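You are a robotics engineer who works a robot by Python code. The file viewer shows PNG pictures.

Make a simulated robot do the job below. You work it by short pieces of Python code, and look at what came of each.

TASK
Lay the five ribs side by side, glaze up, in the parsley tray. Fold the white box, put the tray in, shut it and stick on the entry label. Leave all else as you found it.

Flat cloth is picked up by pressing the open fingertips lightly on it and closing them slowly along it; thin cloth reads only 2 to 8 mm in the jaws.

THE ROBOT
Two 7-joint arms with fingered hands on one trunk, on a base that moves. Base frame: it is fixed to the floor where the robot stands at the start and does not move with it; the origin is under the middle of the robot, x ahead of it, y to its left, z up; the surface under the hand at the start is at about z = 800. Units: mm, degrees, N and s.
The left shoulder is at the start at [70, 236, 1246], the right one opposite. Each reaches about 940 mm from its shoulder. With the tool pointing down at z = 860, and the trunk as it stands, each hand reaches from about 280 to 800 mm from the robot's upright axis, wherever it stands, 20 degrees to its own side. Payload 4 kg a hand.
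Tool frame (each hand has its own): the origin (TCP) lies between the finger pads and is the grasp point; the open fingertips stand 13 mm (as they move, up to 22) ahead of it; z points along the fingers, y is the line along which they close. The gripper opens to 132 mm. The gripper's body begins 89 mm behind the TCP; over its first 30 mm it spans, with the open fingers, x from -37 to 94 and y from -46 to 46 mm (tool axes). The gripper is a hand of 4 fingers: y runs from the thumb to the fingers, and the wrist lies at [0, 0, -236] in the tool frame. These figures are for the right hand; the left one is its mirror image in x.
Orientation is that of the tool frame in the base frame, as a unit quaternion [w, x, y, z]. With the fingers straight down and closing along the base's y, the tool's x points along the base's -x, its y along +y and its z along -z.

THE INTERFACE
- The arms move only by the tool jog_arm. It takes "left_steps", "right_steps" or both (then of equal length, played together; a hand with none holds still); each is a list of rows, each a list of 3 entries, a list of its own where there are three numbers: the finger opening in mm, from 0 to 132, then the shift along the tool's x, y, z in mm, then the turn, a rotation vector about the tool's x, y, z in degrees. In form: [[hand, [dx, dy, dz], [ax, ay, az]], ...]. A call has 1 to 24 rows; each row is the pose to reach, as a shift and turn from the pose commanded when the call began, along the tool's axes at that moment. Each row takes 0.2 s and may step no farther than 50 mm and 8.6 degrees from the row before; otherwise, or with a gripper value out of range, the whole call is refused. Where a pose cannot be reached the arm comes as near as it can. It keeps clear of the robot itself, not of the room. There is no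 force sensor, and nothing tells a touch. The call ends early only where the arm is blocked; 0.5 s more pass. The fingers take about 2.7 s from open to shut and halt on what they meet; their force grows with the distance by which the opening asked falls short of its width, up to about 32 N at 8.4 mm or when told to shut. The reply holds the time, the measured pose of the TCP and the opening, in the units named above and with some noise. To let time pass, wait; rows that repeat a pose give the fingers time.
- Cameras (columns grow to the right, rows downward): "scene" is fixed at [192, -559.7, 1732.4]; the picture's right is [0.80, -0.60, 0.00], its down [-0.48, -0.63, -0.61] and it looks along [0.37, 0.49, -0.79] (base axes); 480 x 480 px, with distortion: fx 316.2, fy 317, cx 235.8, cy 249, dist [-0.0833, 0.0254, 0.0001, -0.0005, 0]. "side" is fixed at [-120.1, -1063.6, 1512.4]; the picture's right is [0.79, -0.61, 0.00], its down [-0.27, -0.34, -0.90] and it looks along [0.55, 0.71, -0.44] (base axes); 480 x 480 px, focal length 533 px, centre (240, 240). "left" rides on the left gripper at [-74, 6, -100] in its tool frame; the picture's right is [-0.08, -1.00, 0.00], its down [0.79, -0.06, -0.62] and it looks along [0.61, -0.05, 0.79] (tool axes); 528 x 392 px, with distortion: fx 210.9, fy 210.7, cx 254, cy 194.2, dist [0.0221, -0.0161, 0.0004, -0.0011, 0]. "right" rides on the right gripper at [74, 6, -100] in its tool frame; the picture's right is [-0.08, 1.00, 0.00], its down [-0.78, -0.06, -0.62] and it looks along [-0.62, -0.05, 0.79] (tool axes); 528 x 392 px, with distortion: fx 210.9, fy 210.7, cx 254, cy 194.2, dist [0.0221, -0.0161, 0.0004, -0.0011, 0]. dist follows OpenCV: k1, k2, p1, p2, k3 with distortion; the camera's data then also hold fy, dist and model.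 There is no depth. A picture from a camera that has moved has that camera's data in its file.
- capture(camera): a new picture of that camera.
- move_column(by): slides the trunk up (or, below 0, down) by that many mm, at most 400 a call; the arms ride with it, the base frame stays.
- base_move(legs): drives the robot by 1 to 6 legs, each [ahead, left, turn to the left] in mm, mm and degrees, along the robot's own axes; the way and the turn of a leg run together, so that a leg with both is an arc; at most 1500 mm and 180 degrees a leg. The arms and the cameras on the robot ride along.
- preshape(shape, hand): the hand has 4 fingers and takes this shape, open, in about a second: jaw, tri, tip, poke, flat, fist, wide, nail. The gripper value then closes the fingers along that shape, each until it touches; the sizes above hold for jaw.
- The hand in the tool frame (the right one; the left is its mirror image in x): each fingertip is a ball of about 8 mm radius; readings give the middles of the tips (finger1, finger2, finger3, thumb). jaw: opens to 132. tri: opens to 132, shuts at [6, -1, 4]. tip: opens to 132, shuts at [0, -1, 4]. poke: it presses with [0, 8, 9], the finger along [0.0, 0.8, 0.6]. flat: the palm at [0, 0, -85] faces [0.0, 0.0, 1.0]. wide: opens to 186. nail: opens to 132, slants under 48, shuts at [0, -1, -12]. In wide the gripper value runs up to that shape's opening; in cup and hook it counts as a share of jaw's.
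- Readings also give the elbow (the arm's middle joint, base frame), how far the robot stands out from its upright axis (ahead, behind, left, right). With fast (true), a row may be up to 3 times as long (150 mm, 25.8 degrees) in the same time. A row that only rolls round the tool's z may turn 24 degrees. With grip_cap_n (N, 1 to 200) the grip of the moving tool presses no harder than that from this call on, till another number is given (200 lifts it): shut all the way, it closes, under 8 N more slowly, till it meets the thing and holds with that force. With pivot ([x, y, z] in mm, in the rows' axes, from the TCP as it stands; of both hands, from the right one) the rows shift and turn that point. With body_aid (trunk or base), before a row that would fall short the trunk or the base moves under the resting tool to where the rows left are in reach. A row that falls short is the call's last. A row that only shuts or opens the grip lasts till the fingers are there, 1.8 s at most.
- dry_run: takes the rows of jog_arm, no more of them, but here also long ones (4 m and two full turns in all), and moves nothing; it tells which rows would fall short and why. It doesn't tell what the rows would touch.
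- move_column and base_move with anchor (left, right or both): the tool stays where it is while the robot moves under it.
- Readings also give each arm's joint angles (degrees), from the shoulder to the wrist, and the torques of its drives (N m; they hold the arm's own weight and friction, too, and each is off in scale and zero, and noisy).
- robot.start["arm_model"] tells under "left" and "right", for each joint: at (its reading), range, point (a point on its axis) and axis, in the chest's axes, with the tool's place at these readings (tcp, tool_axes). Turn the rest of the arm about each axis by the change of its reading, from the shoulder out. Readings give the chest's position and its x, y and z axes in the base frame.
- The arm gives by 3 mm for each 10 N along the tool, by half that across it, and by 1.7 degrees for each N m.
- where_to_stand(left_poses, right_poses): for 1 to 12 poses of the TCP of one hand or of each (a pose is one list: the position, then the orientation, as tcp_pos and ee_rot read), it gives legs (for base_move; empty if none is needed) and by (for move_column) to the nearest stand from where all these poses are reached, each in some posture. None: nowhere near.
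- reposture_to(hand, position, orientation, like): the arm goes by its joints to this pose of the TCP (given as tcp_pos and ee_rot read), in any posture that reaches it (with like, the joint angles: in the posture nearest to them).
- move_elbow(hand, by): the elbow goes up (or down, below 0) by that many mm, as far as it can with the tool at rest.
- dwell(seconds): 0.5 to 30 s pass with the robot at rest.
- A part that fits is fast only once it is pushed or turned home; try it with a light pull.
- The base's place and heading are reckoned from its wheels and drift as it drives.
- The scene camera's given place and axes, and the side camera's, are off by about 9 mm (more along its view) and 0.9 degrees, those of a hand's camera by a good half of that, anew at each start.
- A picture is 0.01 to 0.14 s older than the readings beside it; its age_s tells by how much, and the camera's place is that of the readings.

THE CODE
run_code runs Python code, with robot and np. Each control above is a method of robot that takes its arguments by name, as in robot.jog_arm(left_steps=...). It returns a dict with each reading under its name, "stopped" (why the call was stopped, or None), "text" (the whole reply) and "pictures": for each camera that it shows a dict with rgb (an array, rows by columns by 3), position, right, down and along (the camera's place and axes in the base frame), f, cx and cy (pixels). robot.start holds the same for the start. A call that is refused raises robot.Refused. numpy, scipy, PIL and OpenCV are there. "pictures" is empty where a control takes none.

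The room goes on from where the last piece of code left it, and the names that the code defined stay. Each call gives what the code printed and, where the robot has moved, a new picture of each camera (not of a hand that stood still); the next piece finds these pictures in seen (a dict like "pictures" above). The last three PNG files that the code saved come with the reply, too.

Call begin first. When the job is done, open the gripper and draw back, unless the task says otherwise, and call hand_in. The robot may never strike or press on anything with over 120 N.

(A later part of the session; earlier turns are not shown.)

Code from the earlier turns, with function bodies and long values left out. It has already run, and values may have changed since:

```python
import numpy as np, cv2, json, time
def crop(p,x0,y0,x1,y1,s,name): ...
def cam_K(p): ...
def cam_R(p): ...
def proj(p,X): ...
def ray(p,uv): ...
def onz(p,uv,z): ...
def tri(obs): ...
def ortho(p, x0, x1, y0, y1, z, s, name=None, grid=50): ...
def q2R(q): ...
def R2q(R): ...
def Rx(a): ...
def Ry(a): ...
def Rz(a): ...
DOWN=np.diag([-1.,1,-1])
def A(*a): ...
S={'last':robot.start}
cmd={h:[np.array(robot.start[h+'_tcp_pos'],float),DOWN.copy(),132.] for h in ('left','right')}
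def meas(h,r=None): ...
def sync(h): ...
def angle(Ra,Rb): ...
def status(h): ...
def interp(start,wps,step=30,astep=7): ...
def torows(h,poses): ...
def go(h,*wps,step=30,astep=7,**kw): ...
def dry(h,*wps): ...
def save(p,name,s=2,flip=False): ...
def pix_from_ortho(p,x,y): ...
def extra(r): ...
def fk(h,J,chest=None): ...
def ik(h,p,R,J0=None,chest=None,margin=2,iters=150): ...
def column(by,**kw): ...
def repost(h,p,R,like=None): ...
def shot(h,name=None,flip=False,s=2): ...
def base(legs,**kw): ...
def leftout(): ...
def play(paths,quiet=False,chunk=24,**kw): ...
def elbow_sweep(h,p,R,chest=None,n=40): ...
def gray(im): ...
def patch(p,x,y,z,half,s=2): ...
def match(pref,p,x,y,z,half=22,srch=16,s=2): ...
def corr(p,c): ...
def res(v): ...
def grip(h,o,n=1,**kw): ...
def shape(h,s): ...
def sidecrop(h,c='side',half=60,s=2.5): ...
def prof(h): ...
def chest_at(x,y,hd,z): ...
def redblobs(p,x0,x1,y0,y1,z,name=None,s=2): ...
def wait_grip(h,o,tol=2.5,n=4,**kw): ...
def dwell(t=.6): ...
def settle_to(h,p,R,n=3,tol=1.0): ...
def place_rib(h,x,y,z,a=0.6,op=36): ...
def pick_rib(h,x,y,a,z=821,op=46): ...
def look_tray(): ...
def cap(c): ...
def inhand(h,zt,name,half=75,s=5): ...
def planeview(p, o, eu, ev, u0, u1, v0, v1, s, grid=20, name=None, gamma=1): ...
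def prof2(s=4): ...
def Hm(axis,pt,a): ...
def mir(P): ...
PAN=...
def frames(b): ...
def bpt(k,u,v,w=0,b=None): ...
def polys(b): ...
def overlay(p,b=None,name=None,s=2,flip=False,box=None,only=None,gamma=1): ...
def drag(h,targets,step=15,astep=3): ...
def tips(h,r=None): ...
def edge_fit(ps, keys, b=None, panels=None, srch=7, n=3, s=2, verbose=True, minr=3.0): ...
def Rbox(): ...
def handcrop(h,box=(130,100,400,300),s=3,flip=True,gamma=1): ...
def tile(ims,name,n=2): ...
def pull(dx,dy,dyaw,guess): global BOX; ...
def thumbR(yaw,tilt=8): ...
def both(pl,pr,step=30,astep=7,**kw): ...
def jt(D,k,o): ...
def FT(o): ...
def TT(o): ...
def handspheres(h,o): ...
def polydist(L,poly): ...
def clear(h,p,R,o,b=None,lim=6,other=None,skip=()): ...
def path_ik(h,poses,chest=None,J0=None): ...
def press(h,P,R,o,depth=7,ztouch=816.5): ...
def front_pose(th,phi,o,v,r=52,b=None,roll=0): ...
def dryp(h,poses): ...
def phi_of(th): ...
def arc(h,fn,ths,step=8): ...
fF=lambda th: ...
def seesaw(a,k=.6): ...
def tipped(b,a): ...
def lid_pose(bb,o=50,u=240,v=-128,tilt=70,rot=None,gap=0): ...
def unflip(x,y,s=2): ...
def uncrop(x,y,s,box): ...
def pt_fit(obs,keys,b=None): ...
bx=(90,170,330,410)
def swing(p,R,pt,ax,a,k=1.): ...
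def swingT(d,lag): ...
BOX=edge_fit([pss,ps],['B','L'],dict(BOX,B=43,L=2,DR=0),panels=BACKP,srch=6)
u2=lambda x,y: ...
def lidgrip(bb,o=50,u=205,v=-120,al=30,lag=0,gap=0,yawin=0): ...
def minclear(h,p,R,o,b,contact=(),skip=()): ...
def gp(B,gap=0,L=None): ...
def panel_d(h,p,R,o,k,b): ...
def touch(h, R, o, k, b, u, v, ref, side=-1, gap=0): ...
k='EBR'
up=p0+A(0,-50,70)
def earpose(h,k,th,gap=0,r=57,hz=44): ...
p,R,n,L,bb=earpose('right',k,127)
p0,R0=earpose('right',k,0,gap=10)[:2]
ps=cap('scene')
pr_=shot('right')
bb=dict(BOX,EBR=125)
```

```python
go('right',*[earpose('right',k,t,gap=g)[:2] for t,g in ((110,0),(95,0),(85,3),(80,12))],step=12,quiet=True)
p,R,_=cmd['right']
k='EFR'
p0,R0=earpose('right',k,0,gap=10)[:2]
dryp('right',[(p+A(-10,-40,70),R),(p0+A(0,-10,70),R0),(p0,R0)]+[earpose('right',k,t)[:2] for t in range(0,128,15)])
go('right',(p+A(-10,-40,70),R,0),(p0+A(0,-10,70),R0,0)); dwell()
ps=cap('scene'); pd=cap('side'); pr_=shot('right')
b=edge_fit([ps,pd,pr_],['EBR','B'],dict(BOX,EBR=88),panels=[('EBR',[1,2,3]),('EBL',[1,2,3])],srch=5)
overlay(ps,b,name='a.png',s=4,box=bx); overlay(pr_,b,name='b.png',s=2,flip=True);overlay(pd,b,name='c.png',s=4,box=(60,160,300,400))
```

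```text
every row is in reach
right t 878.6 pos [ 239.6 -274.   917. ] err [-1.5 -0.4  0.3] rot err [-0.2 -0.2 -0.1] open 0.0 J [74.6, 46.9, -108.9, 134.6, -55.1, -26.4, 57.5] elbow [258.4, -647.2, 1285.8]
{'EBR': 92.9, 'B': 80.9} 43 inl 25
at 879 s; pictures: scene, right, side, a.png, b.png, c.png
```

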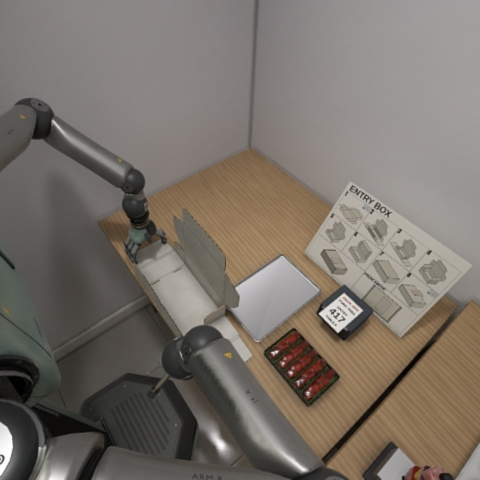

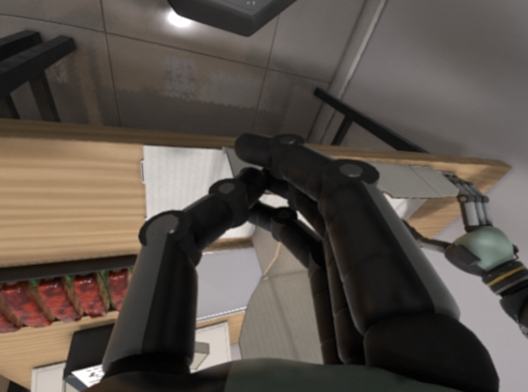

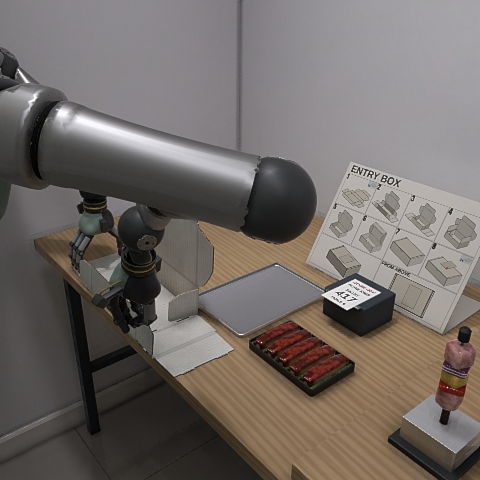

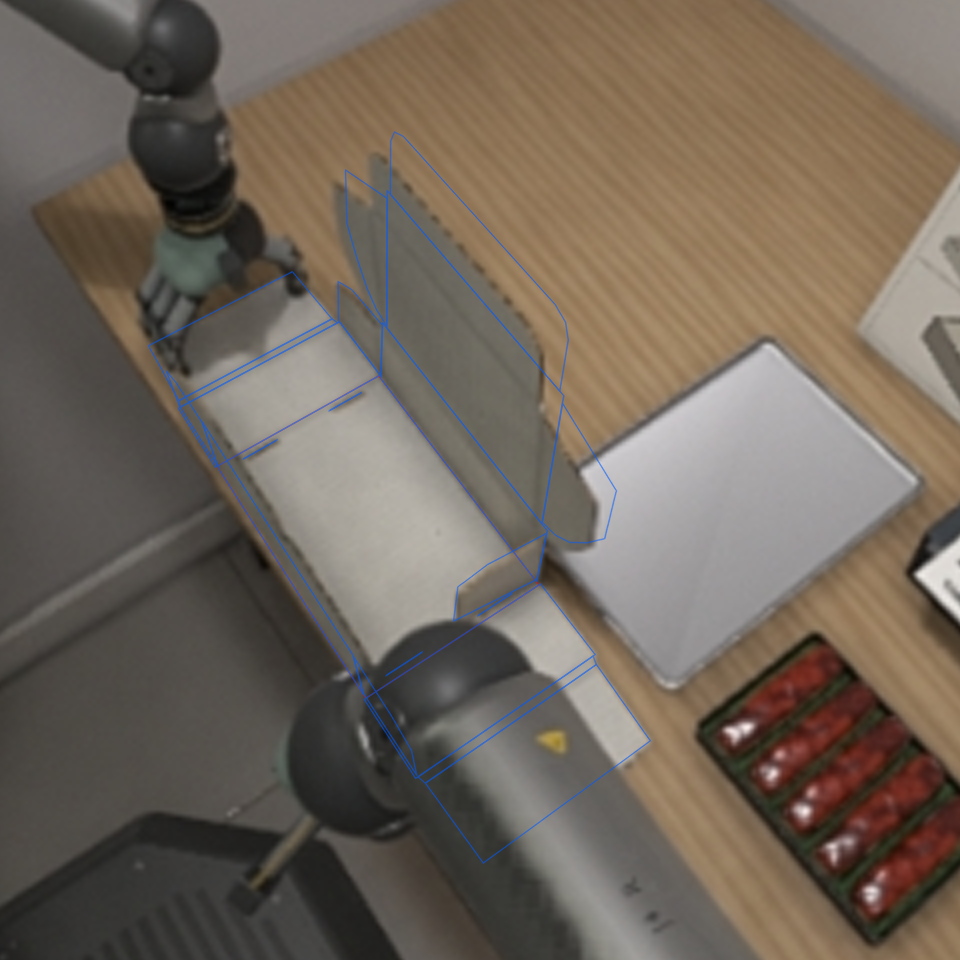

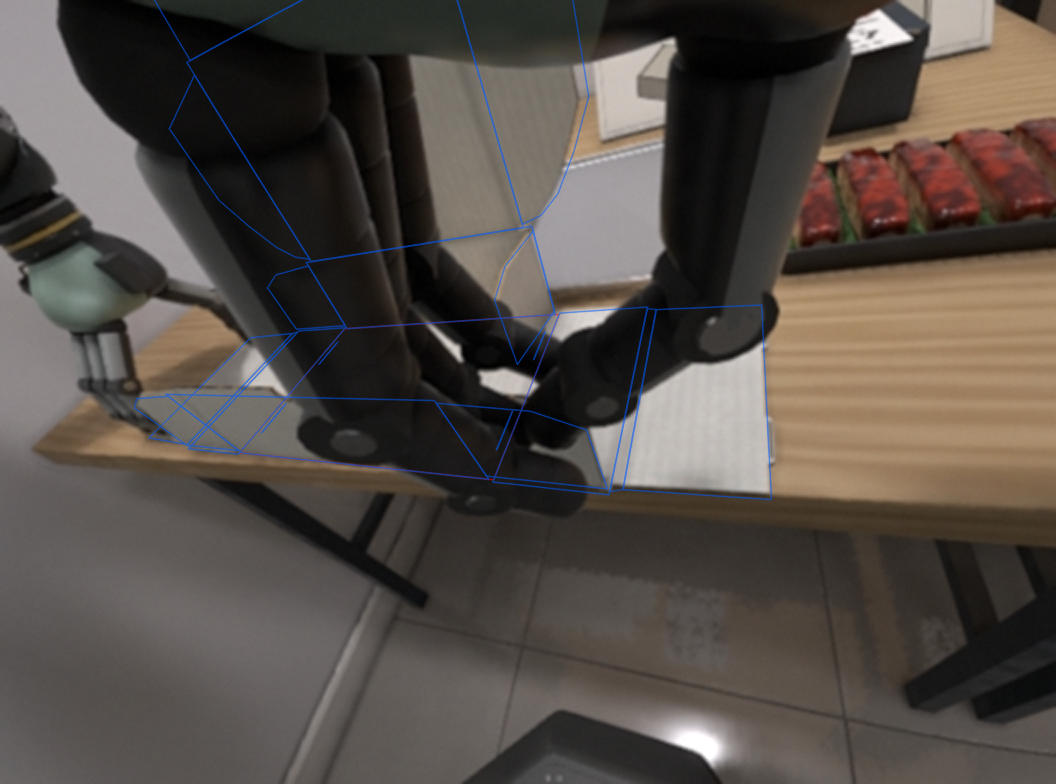

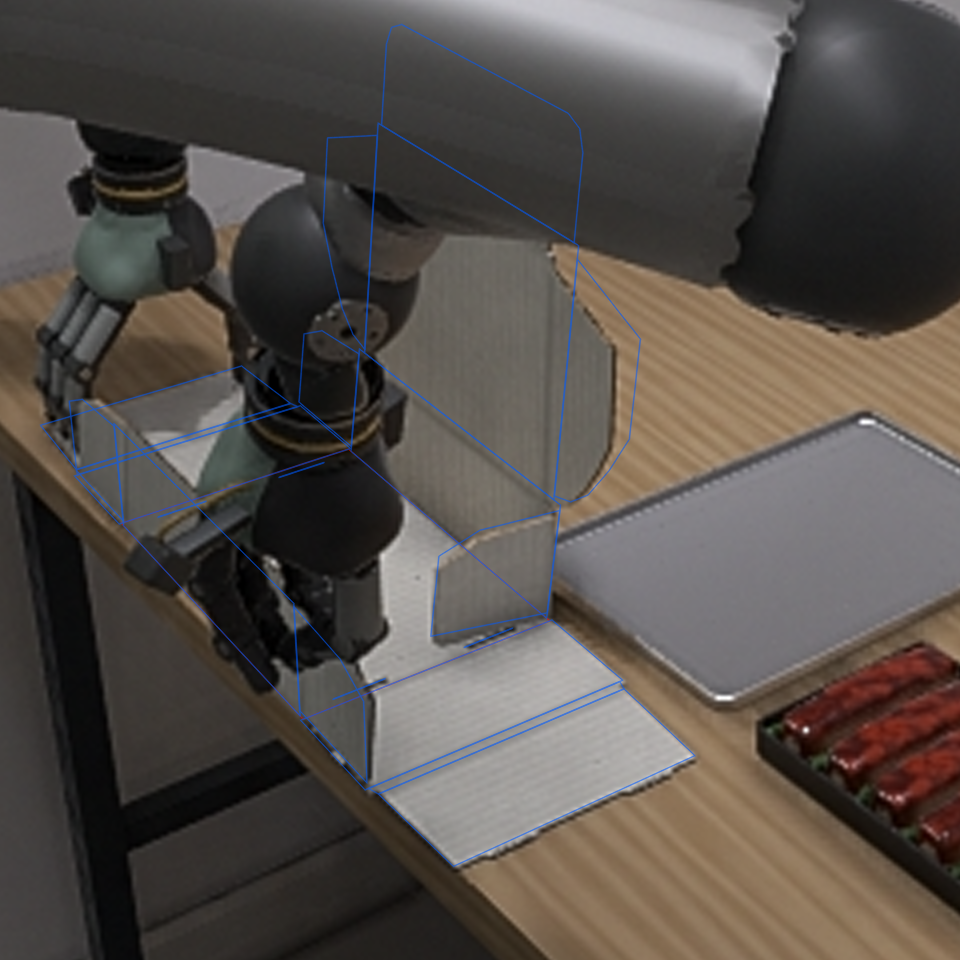

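```python
BOX.update(EBR=93,B=85.5,L=1.5)
k='EFR'
go('right',(p0,R0,0),step=15,quiet=True)
go('right',*[earpose('right',k,t)[:2] for t in list(range(0,111,10))+[119]],step=12); dwell()
pr_=shot('right'); overlay(pr_,dict(BOX,EFR=119),name='d.png',s=2,flip=True)
go('right',*[earpose('right',k,t,gap=g)[:2] for t,g in ((110,0),(95,0),(85,3),(80,14))],step=12,quiet=True)
p,R,_=cmd['right']
go('right',(p+A(0,-50,70),R,0),(A(380,-330,960),Rbox()@Rx(25)@Rz(90)@DOWN,70)); dwell()
ps=cap('scene'); pd=cap('side'); pr_=shot('right')
b=edge_fit([ps,pd,pr_],['EBR','EFR','B','F'],dict(BOX,EFR=88),panels=[('EBR',[0,1,2,3]),('EBL',[1,2,3]),('EFR',[0,1,2,3]),('F',[1]),('EFL',[1,2,3]),('DR',[1,2,3,4,5])],srch=4)
overlay(pr_,b,name='b.png',s=2,flip=True);overlay(pd,b,name='c.png',s=4,box=(60,160,300,400))
```

```text
right t 886.9 pos [ 347.6 -195.2  843.8] err [-1.1  0.2  1. ] rot err [-0.   0.1 -0. ] open 0.0 J [77.4, 26.1, -117.1, 105.2, -42.6, -14.6, -21.9] elbow [321.0, -541.4, 1278.5]
right t 891.9 pos [ 378.3 -331.5  961.2] err [-1.7 -1.5  1.2] rot err [ 0.1 -0.3  0.1] open 69.2 J [89.1, 55.8, -112.2, 117.2, -47.7, 1.9, -31.3] elbow [227.9, -682.7, 1349.8]
{'EBR': 89.8, 'EFR': 78.7, 'B': 84.9, 'F': 92.8} 278 inl 155
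at 892 s; pictures: scene, right, side, d.png, b.png, c.png
```

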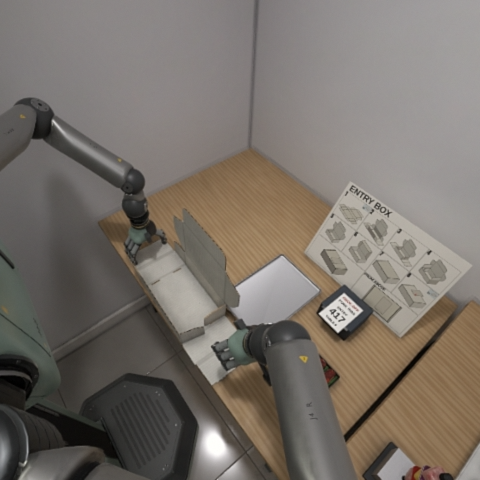

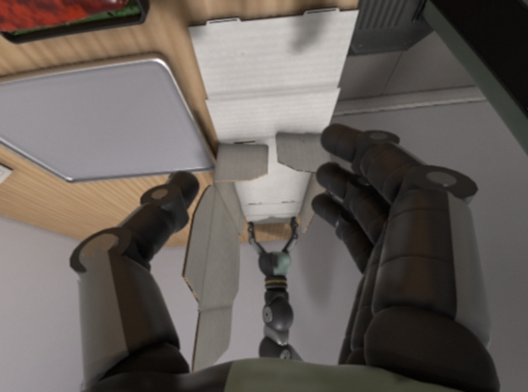

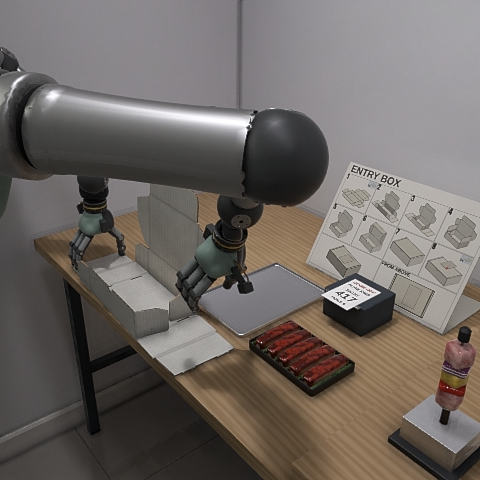

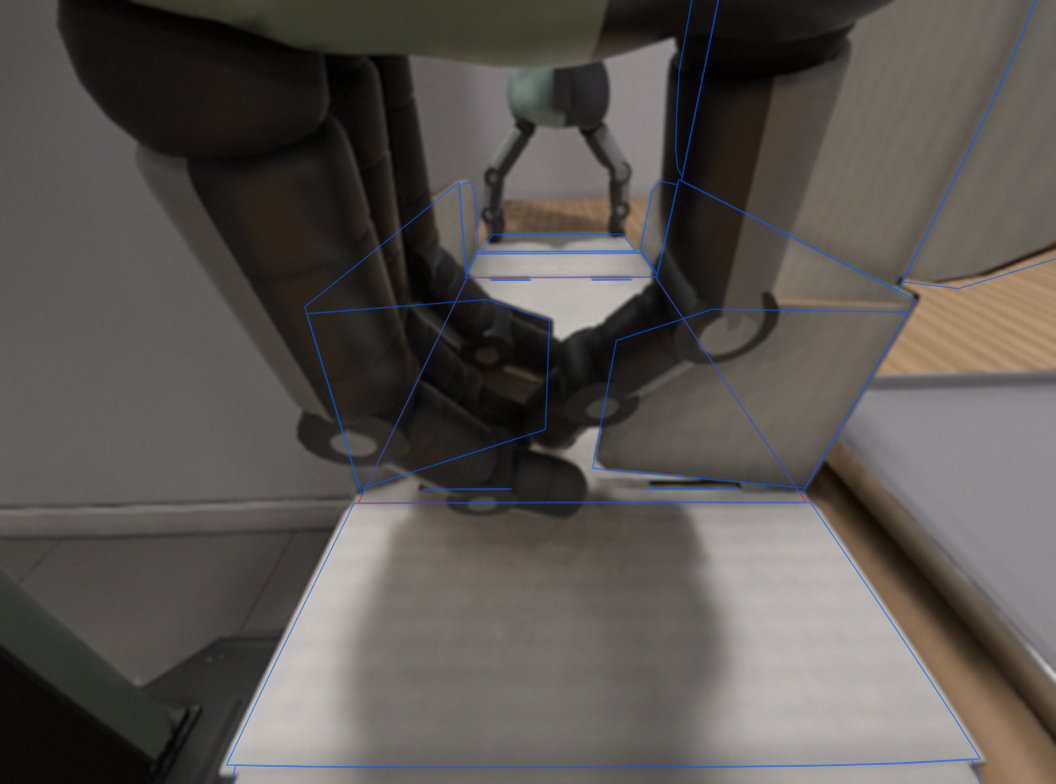

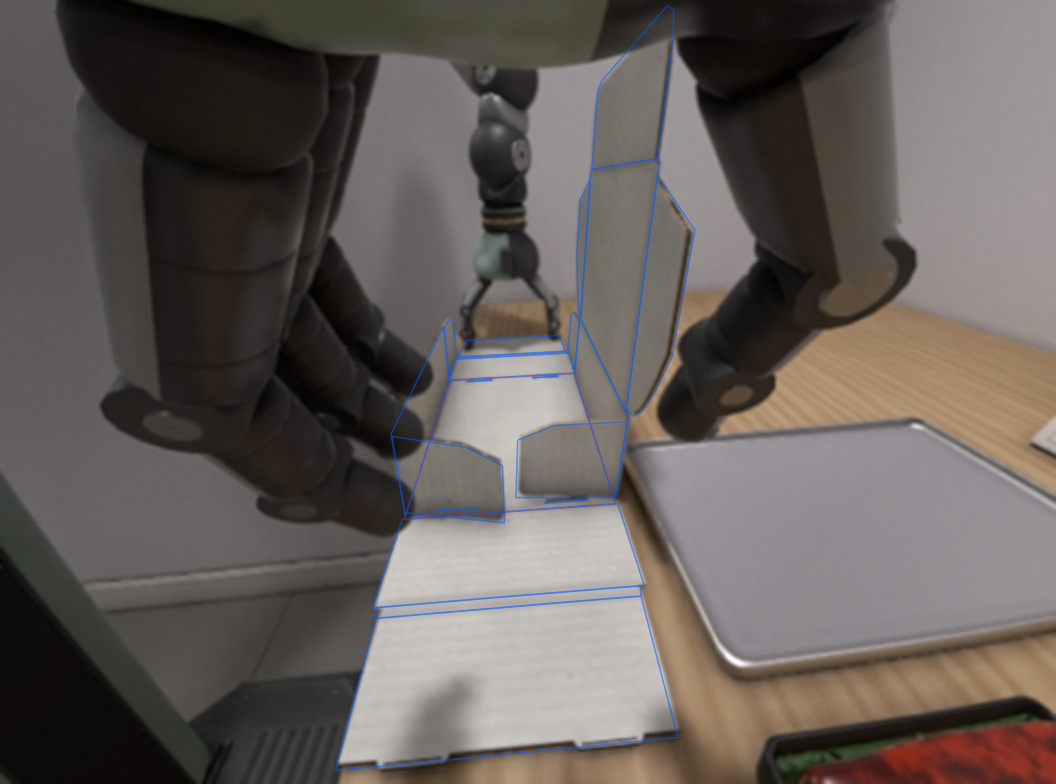

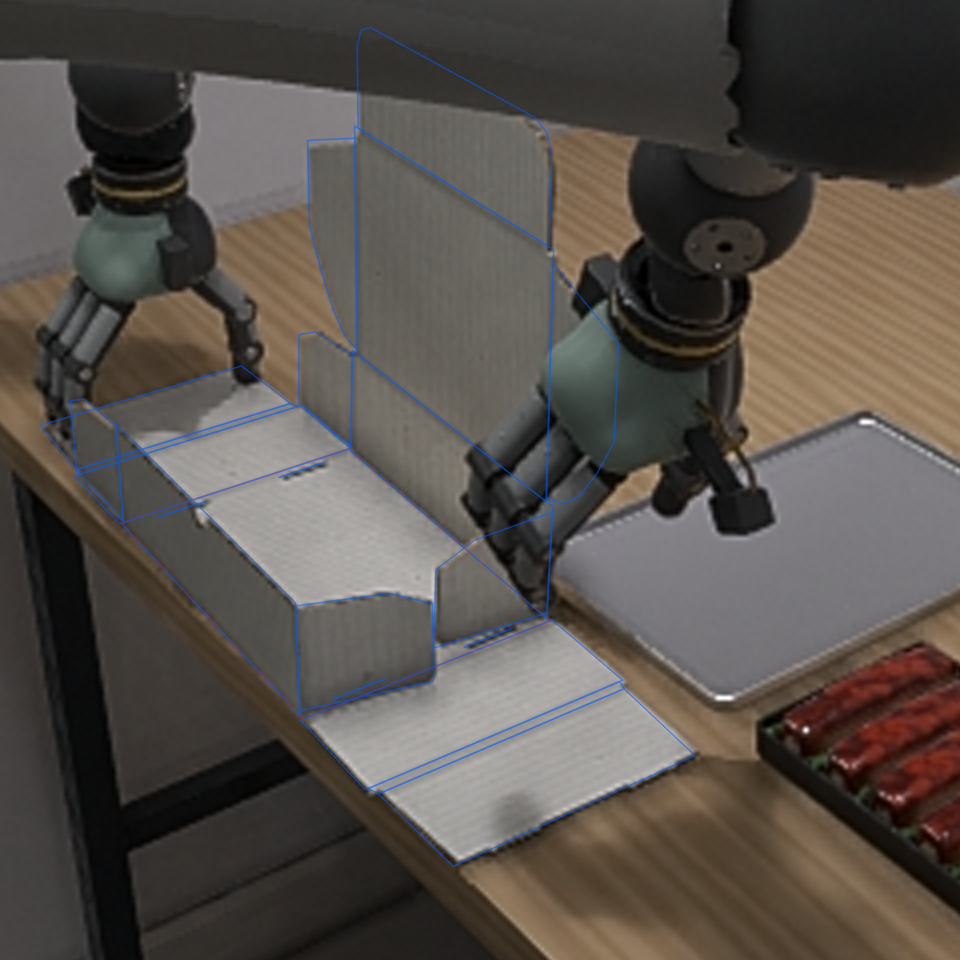

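```python
BOX.update(b)
k='EFR'
p0,R0=earpose('right',k,78,gap=14)[:2]
go('right',(p0+A(0,-50,70),R0,0),quiet=True); wait_grip('right',0,tol=4)
go('right',(p0,R0,0),step=15,quiet=True)
go('right',*[earpose('right',k,t)[:2] for t in [80,90,100,110,120,129]],step=12); dwell()
go('right',*[earpose('right',k,t,gap=g)[:2] for t,g in ((110,0),(95,0),(85,3),(80,14))],step=12,quiet=True)
p,R,_=cmd['right']
go('right',(p+A(0,-50,70),R,0),(A(370,-300,950),Rbox()@Rx(20)@Rz(90)@DOWN,70)); dwell()
ps=cap('scene'); pd=cap('side'); pr_=shot('right')
b=edge_fit([ps,pd,pr_],['EBR','EFR','B','F','x','y','yaw'],dict(BOX,EFR=87),panels=[('EBR',[0,1,2,3]),('EBL',[1,2,3]),('EFR',[0,1,2,3]),('F',[1]),('EFL',[1,2,3]),('DR',[1,2,3,4,5]),('IR',[1,2,3])],srch=4)
overlay(pr_,b,name='b.png',s=2,flip=True);overlay(pd,b,name='c.png',s=4,box=(60,160,300,400))
for k in ('EBL','EFL'):
    for th in (0,20,45,70,90,110,127):
        p,R,n,L,bb=earpose('left',k,th)
        J,e,pts=ik('left',p,R)
        print(k,th,p.round(),n,L.round(),minclear('left',p,R,0,bb,skip=(k,)),round(e,2),J.round(),pts[3].round())
```

```text
right t 899.3 pos [ 347.8 -186.3  842.4] err [-1.3 -0.1 -0.1] rot err [-0.1  0.1  0.1] open 0.0 J [78.8, 23.9, -118.9, 104.6, -41.5, -13.9, -25.6] elbow [325.6, -528.3, 1282.6]
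right t 903.6 pos [ 367.7 -301.3  951.9] err [-2.3 -1.3  1.9] rot err [-0.   0.   0.2] open 68.5 J [91.6, 47.6, -114.7, 119.0, -50.0, -3.1, -22.1] elbow [265.0, -649.4, 1352.5]
{'EBR': 91.9, 'EFR': 83.7, 'B': 85.1, 'F': 89.8, 'x': 360.9, 'y': -71.0, 'yaw': -0.7} 308 inl 189
EBL 0 [488. 110. 846.] f3dist [130. 196. -10.] (20.4, 'table', 'f1tip') 0.0 [  81.   40. -128.   62.  -36.   44. -119.] [ 281.  266. 1298.]
EBL 20 [464. 115. 847.] f3dist [130. 197. -10.] (20.7, 'table', 'f1tip') 0.0 [  81.   47. -125.   72.  -36.   36. -109.] [ 255.  298. 1303.]
EBL 45 [436. 110. 847.] f3tip [123. 177. -10.] (18.9, 'PL', 'f1tip') 0.0 [  81.   54. -123.   82.  -34.   28.  -96.] [ 226.  326. 1305.]
EBL 70 [416.  97. 847.] f3tip [124. 178. -10.] (10.9, 'DL', 'thmid') 0.0 [  79.   59. -120.   90.  -32.   21.  -82.] [ 203.  342. 1304.]
EBL 90 [405.  81. 847.] f3tip [123. 178. -10.] (6.9, 'DL', 'thmid') 0.0 [  77.   61. -119.   96.  -29.   15.  -71.] [ 191.  350. 1300.]
EBL 110 [401.  64. 845.] f3tip [123. 178. -10.] (4.2, 'DL', 'thmid') 0.0 [  75.   61. -117.   99.  -27.   10.  -60.] [ 186.  352. 1295.]
EBL 127 [402.  49. 844.] f3tip [123. 177. -10.] (2.5, 'DL', 'thmid') 0.0 [  73.   61. -116.  101.  -25.    6.  -51.] [ 185.  351. 1288.]
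EFL 0 [258. 129. 846.] f3tip [-123.  177.  -10.] (32.6, 'table', 'thtip') 0.0 [  72.   77. -116.  118.  -42.   -7.   11.] [ 104.  391. 1313.]
EFL 20 [282. 132. 844.] f3tip [-123.  177.  -10.] (26.5, 'IL', 'thtip') 0.0 [  74.   74. -116.  115.  -43.   -5.   -1.] [ 120.  386. 1311.]
EFL 45 [312. 125. 842.] f3tip [-124.  177.  -10.] (23.7, 'PL', 'f1tip') 0.0 [  75.   70. -116.  110.  -43.   -3.  -15.] [ 146.  376. 1308.]
EFL 70 [335. 107. 841.] f3tip [-123.  177.  -10.] (20.7, 'SL', 'f1tip') 0.0 [  77.   65. -116.  108.  -43.   -2.  -27.] [ 172.  362. 1305.]
EFL 90 [347.  87. 841.] f3tip [-123.  177.  -10.] (19.4, 'SL', 'f1tip') 0.0 [  78.   61. -117.  107.  -43.   -2.  -37.] [ 191.  351. 1304.]
EFL 110 [353.  67. 842.] f3dist [-137.  162.  -11.] (18.9, 'SL', 'f1tip') 0.0 [  79.   58. -118.  107.  -42.   -3.  -47.] [ 206.  340. 1304.]
EFL 127 [353.  51. 842.] f3mid [-144.  157.  -11.] (17.5, 'F', 'f3mid') 0.0 [  79.   56. -119.  108.  -42.   -4.  -55.] [ 217.  332. 1304.]
at 904 s; pictures: scene, right, side, b.png, c.png
```

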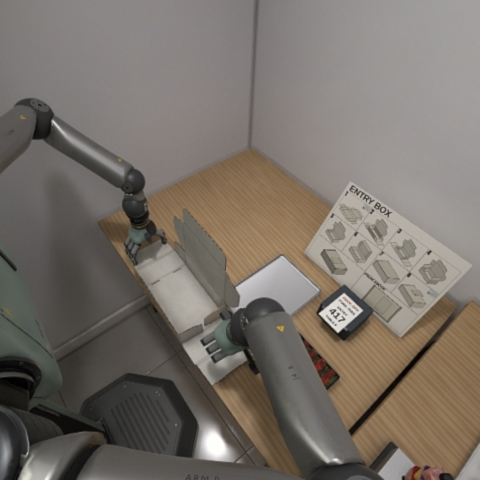

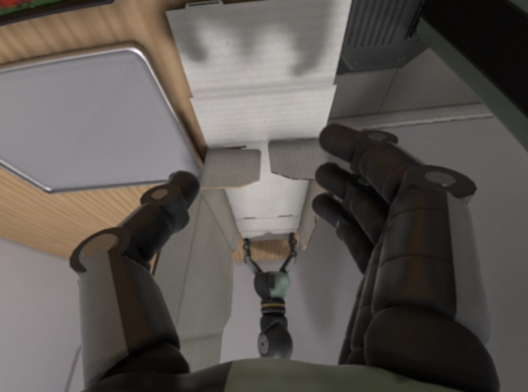

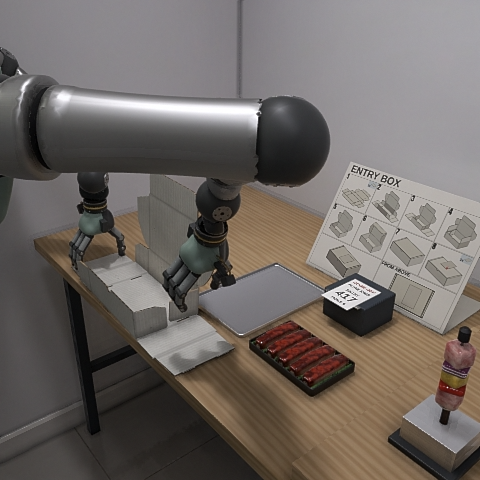

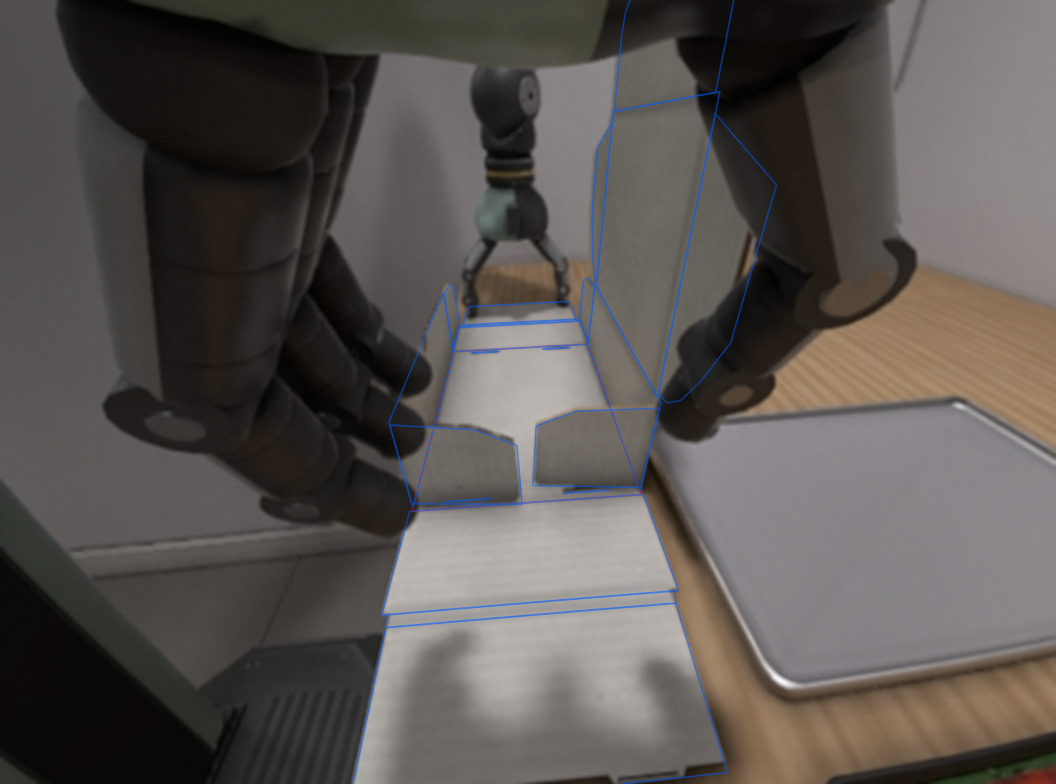

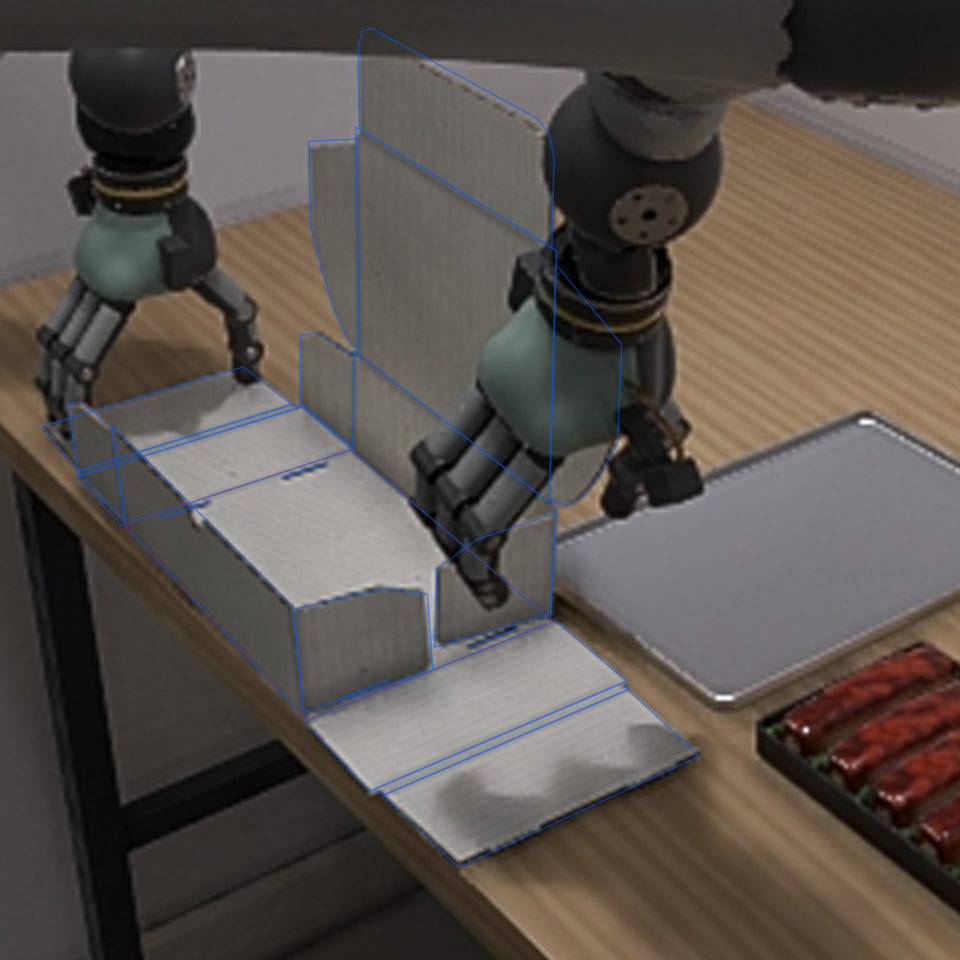

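```python
BOX.update(EBR=91,EFR=84.5,B=85.1,F=91,x=360.5,y=-69.8,yaw=-0.8)
RH=Rbox()@Rz(90)@DOWN; PH=bpt('base',0,-50); PH[2]=816.5
print(clear('right',PH,RH,70,lim=12))
go('right',(PH+A(0,-30,125),RH,70),(PH+A(0,0,80),RH,70),quiet=True)
press('right',PH,RH,70,depth=7)
def earpose(h,k,th,gap=0,r=57,hz=44):
    sv=1 if k[2]=='L' else -1; su=1 if k[1]=='B' else -1
    bb=dict(BOX); bb[k]=th
    yaw=np.interp(th,[0,128],[140,80]) if su>0 else np.interp(th,[0,128],[20,100])
    tilt=32 if su>0 else np.interp(th,[0,90],[3,18])
    lean=np.interp(th,[0,70,128],[8,-2,-11]) if su>0 else np.interp(th,[0,60],[-6,0])
    R=Rbox()@Ry(lean)@Rx(-sv*tilt)@Rz(yaw if sv<0 else 180-yaw)@DOWN
    ref=FT(0)+A(-23 if h=='right' else 23,0,0)
    p,n,L=touch(h,R,0,k,bb,su*(79.5+hz),sv*(120.5+r),ref,gap=gap); return p,R,n,L,bb
for k in ('EBL','EFL'):
    for th in (0,20,45,70,90,110,127):
        p,R,n,L,bb=earpose('left',k,th)
        J,e,pts=ik('left',p,R)
        print(k,th,p.round(),n,L.round(),minclear('left',p,R,0,bb,skip=(k,)),round(e,2),J.round(),pts[3].round(),clear('left',p,R,0,bb,lim=0,other=cmd['right']).get('hand'))
p,R,o=cmd['left']; go('left',(p+A(0,0,15),R,o),(p+A(20,0,70),R,o),step=15)
```

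```text
{'base': ('f1tip', 1.8), 'table': ('f1tip', 3.8)}
press right [ 360.3 -121.   816.5] dJ1 -5.0 elbow [344.9, -365.2, 1274.3]
EBL 0 [491. 114. 842.] f3mid [136. 201.  -9.] (15.7, 'table', 'f1tip') 0.0 [  81.   40. -126.   61.  -39.   44. -106.] [ 279.  265. 1288.] None
EBL 20 [464. 120. 844.] f3dist [131. 196. -11.] (17.2, 'table', 'f1tip') 0.0 [  81.   48. -123.   71.  -38.   37.  -98.] [ 252.  299. 1295.] None
EBL 45 [434. 113. 845.] f3tip [123. 177. -10.] (16.7, 'PL', 'f1tip') 0.0 [  80.   55. -121.   83.  -36.   28.  -87.] [ 220.  329. 1299.] None
EBL 70 [414.  98. 846.] f3tip [123. 177. -10.] (17.3, 'SL', 'f1tip') 0.0 [  79.   59. -120.   91.  -33.   20.  -75.] [ 198.  345. 1299.] None
EBL 90 [404.  81. 846.] f3tip [123. 177. -10.] (11.4, 'DL', 'thmid') 0.0 [  77.   61. -119.   96.  -30.   15.  -66.] [ 187.  351. 1296.] None
EBL 110 [400.  63. 845.] f3tip [123. 177. -10.] (6.2, 'DL', 'thmid') 0.0 [  75.   62. -117.  100.  -27.   10.  -57.] [ 183.  353. 1291.] None
EBL 127 [402.  48. 844.] f3tip [124. 177. -10.] (2.6, 'DL', 'thmid') 0.0 [  74.   62. -116.  102.  -25.    6.  -50.] [ 183.  352. 1285.] None
EFL 0 [256. 128. 849.] f3tip [-123.  177.  -10.] (32.8, 'F', 'f3mid') 0.0 [  76.   71. -119.  128.  -49.  -31.   25.] [ 135.  379. 1302.] None
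EFL 20 [281. 131. 848.] f3tip [-124.  177.  -10.] (31.9, 'F', 'f3mid') 0.0 [  77.   71. -118.  122.  -49.  -22.    9.] [ 140.  378. 1307.] None
EFL 45 [311. 124. 847.] f3tip [-123.  177.  -10.] (28.4, 'PL', 'f1tip') 0.0 [  79.   67. -117.  116.  -49.  -12.   -8.] [ 158.  370. 1307.] None
EFL 70 [334. 106. 844.] f3tip [-123.  177.  -10.] (24.7, 'SL', 'f1tip') 0.0 [  79.   64. -117.  110.  -47.   -5.  -24.] [ 177.  359. 1304.] None
EFL 90 [346.  86. 843.] f3tip [-123.  177.  -10.] (21.2, 'SL', 'f1tip') 0.0 [  79.   62. -117.  108.  -44.   -2.  -36.] [ 188.  352. 1302.] None
EFL 110 [352.  66. 843.] f3dist [-138.  162.  -10.] (20.8, 'SL', 'f1tip') 0.0 [  80.   59. -118.  108.  -43.   -3.  -46.] [ 204.  342. 1302.] None
EFL 127 [352.  49. 844.] f3mid [-144.  157.  -11.] (18.9, 'F', 'f3mid') 0.0 [  81.   56. -119.  109.  -43.   -4.  -54.] [ 215.  334. 1302.] None
left t 913.1 pos [380.5 179.1 879.6] err [-1.2 -1.2  2.1] rot err [ 0.1 -0.3 -0.1] open 108.9 J [89.7, 57.8, -120.5, 107.0, -63.2, -11.8, -42.2] elbow [213.9, 339.0, 1334.8]
at 913 s; pictures: scene, right, left, side
```

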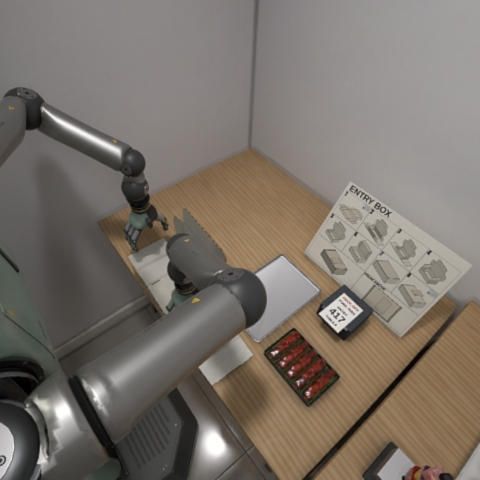

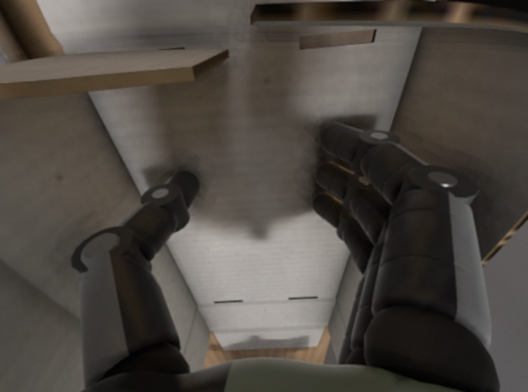

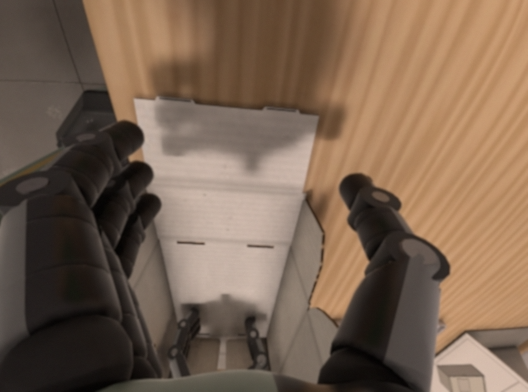

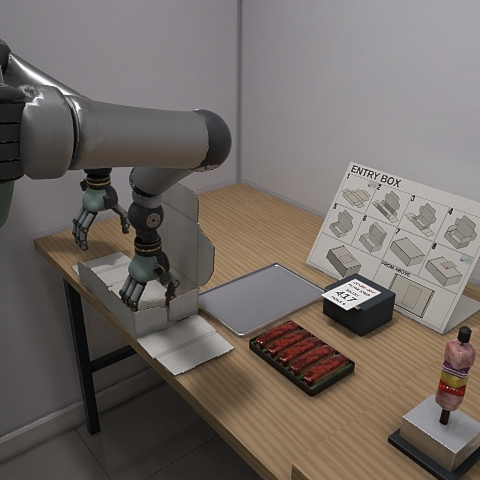

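```python
def pathclear(h,wps,b=None,skip=(),contact=(),start=None):
    P=interp(start or cmd[h],wps,10,4); cs=[minclear(h,p,R,o,b or BOX,contact,skip) for p,R,o in P]; i=int(np.argmin([c[0] for c in cs]))
    e=path_ik(h,[(p,R) for p,R,o in P[::3]]+[P[-1][:2]])
    return cs[i],i,len(P),'ik',e[0],'elbow y',e[1]
pl_=shot('left'); pr_=shot('right')
b=edge_fit([pl_,pr_],['x','y','yaw'],BOX,panels=[('IL',[1,2,3]),('EBL',[1,2,3])],srch=5)
k='EBL'; p0,R0=earpose('left',k,0,gap=10)[:2]
wait_grip('left',0,tol=4)
w=[(A(480,175,870),R0,0),(p0+A(0,25,10),R0,0),(p0,R0,0)]
print(pathclear('left',w)); dryp('left',[x[:2] for x in w]+[earpose('left',k,t)[:2] for t in range(0,128,15)])
overlay(pl_,name='a.png',flip=True)
```

```text
{'x': 363.0, 'y': -66.9, 'yaw': -0.1} 67 inl 31
((10.0, 'EBL', 'f3mid'), 23, 24, 'ik', np.float64(0.001), 'elbow y', 350)
every row is in reach
at 918 s; pictures: scene, left, side, a.png
```

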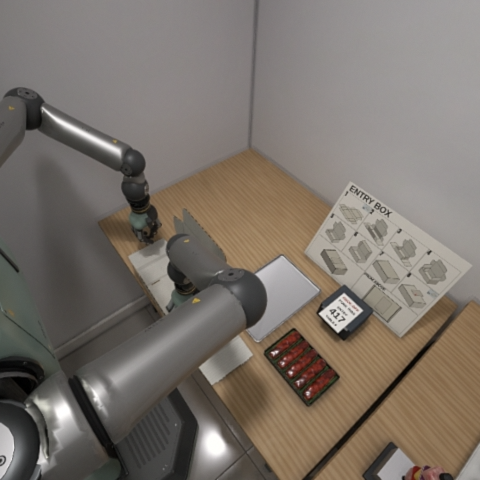

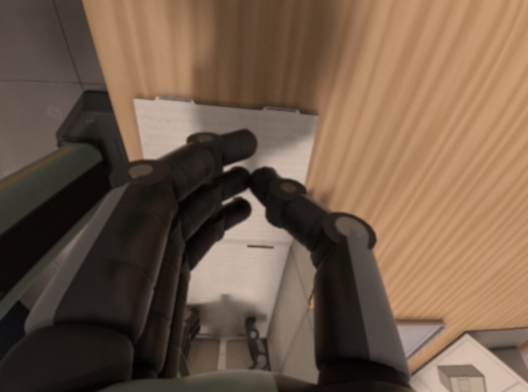

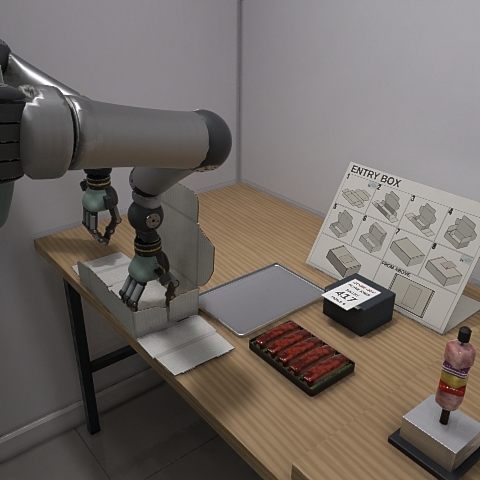

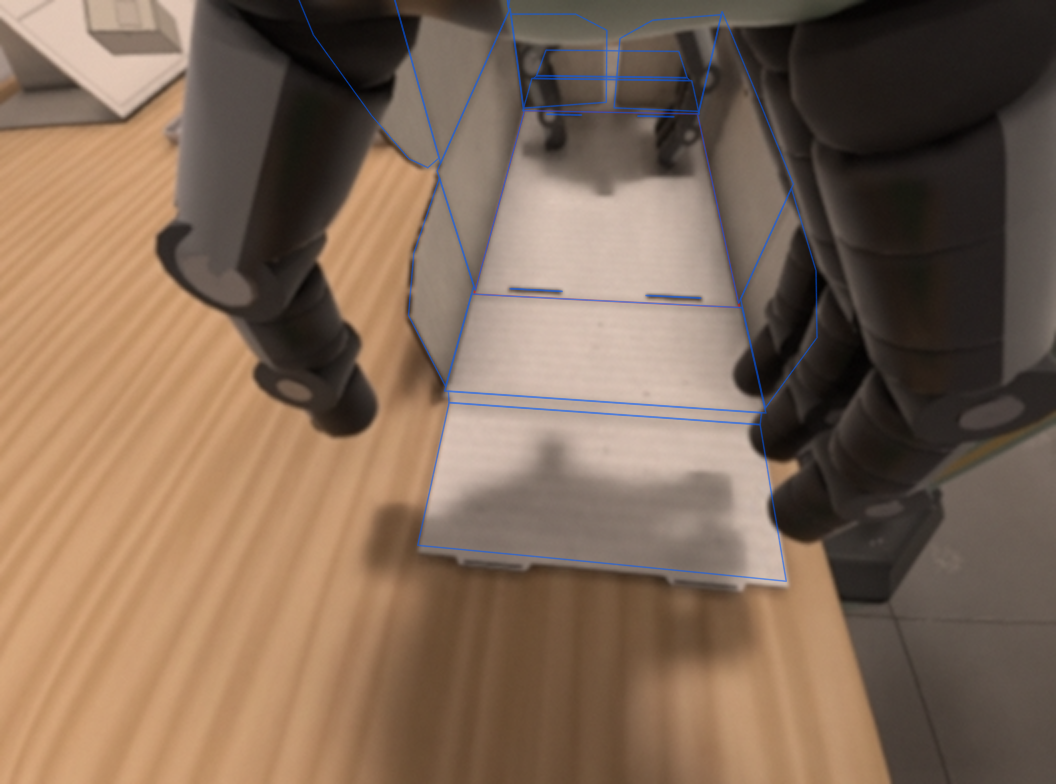

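```python
go('left',*w,step=20,quiet=True)
go('left',*[earpose('left',k,t)[:2] for t in list(range(0,111,10))+[117,123]],step=12); dwell()
go('left',*[earpose('left',k,t,gap=g)[:2] for t,g in ((110,0),(95,0),(85,3),(80,12))],step=12,quiet=True)
BOX['EBL']=88
p,R,_=cmd['left']
k='EFL'; p0,R0=earpose('left',k,0,gap=8)[:2]
w=[(p+A(-10,15,55),R,0),(p0+A(0,-15,50),R0,0),(p0,R0,0)]
print(pathclear('left',w)); dryp('left',[x[:2] for x in w]+[earpose('left',k,t)[:2] for t in range(0,128,15)])
go('left',w[0]); dwell()
pl_=shot('left'); pr_=shot('right')
b=edge_fit([pl_,pr_],['EBL'],BOX,panels=[('EBL',[0,1,2,3])],srch=5)
tile([overlay(pl_,b,flip=True),overlay(pr_,b,flip=True)],'a.png',1)
```

```text
left t 933.0 pos [400.8  49.5 844.4] err [-0.7 -1.7  0.3] rot err [ 0.3 -0.1 -0.1] open 0.1 J [67.8, 63.5, -107.4, 102.5, -30.0, 4.9, -54.0] elbow [172.3, 353.3, 1276.6]
((8.0, 'EFL', 'f3tip'), 33, 34, 'ik', np.float64(0.001), 'elbow y', 397)
every row is in reach
left t 938.5 pos [399.3 116.1 901.2] err [-0.8 -0.6  0.5] rot err [ 0.1 -0.2  0. ] open 0.1 J [77.7, 69.8, -107.6, 100.8, -43.7, 17.0, -73.9] elbow [152.7, 373.2, 1312.1]
{'EBL': 85.4} 17 inl 7
at 939 s; pictures: scene, left, side, a.png
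```

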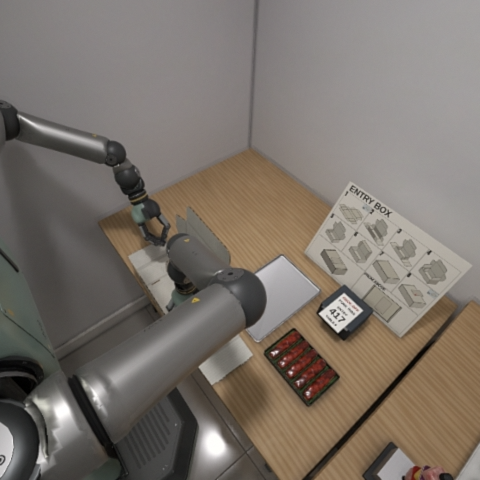

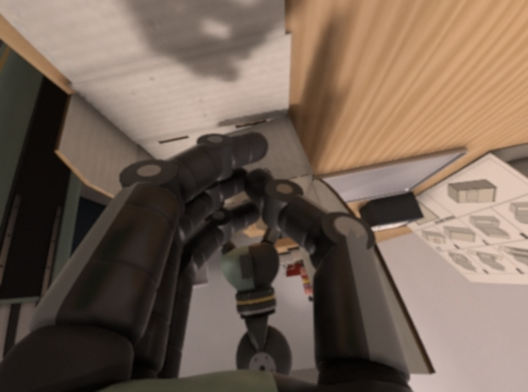

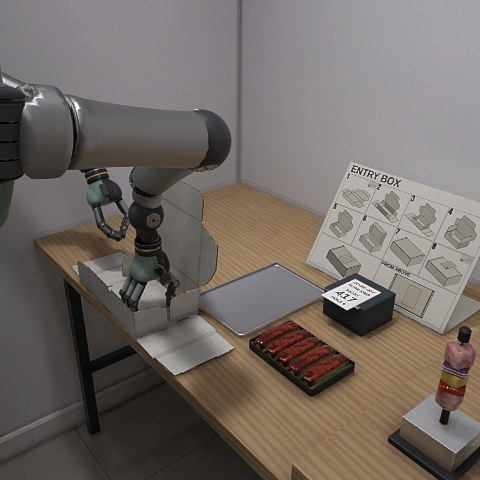

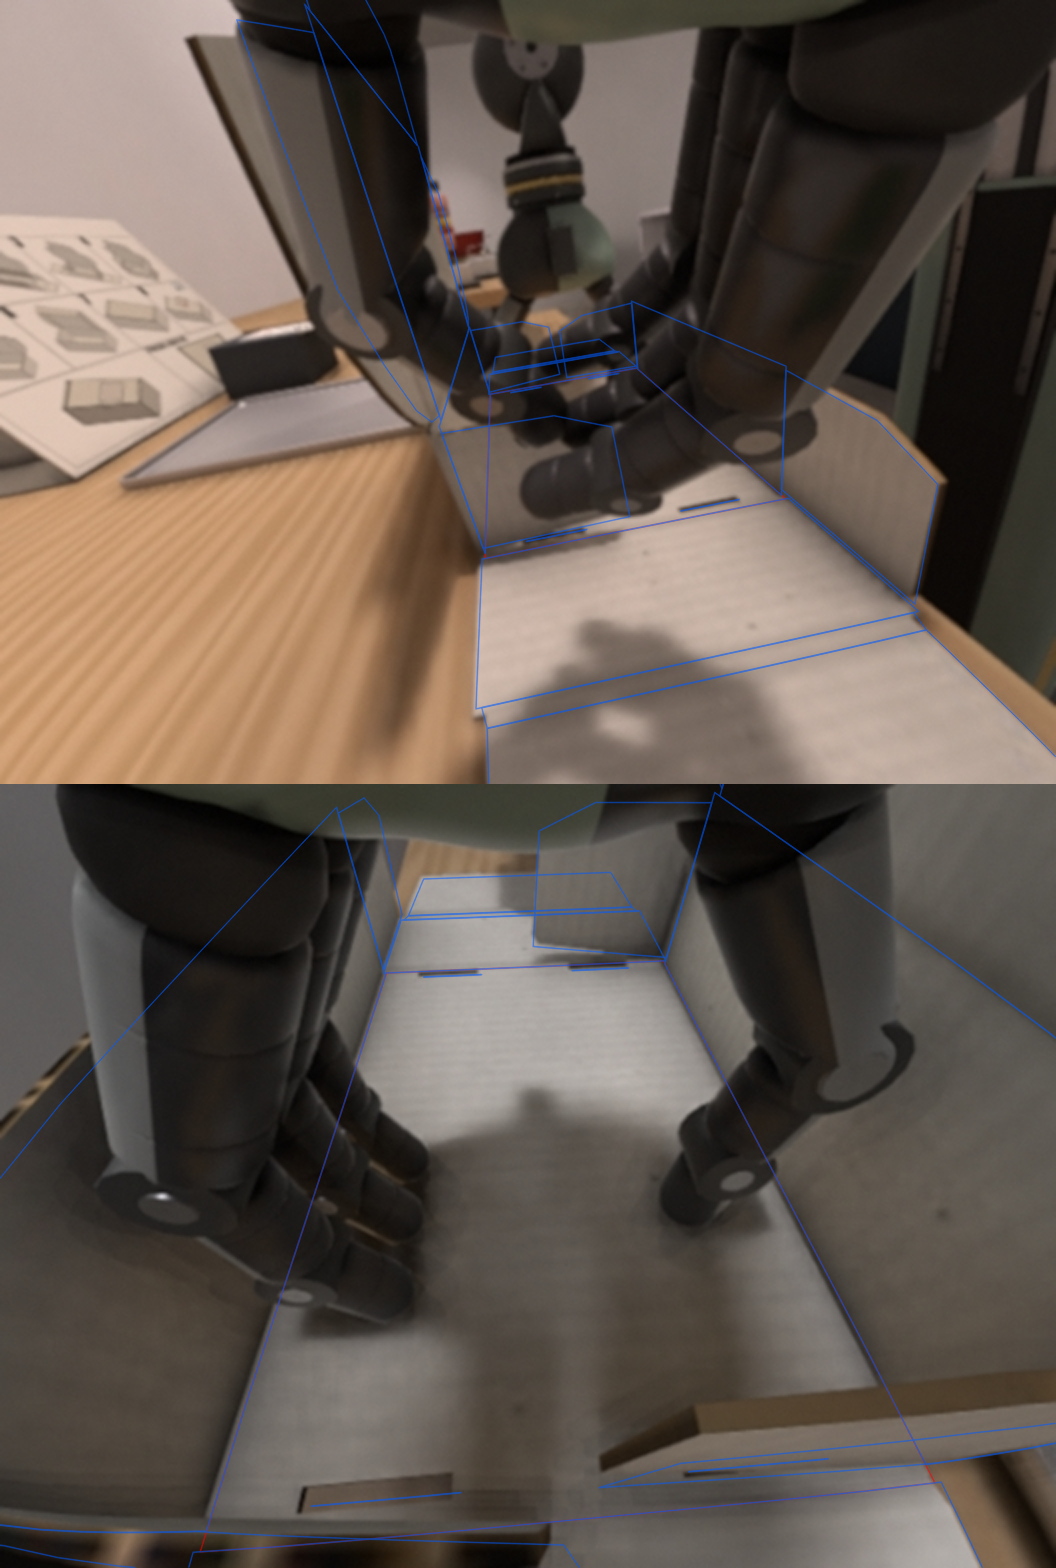

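```python
BOX['EBL']=86
r=robot.move_elbow(hand='left',by=35); S['last']=r; print(extra(r)); status('left')
print(pathclear('left',w[1:]))
go('left',(A(340,110,905),Rbox()@Rx(-8)@Rz(120)@DOWN,0))
print(pathclear('left',w[1:]))
```

```text
[]
left t 940.3 pos [398.8 116.4 900.7] err [-1.3 -0.3  0. ] rot err [ 0.1 -0.1 -0. ] open 0.1 J [96.3, 66.2, -133.3, 102.0, -32.2, 20.2, -68.4] elbow [170.6, 366.0, 1349.7]
((8.0, 'EFL', 'f3tip'), 27, 28, 'ik', np.float64(0.0), 'elbow y', 394)
left t 946.1 pos [340.6 109.3 904.9] err [ 0.6 -0.7 -0.1] rot err [0.1 0.  0. ] open 0.1 J [90.4, 62.9, -119.2, 118.2, -57.7, -8.2, -9.9] elbow [190.8, 356.2, 1343.5]
((8.0, 'EFL', 'f3tip'), 16, 17, 'ik', np.float64(0.0), 'elbow y', 382)
at 946 s; pictures: scene, left, side
```

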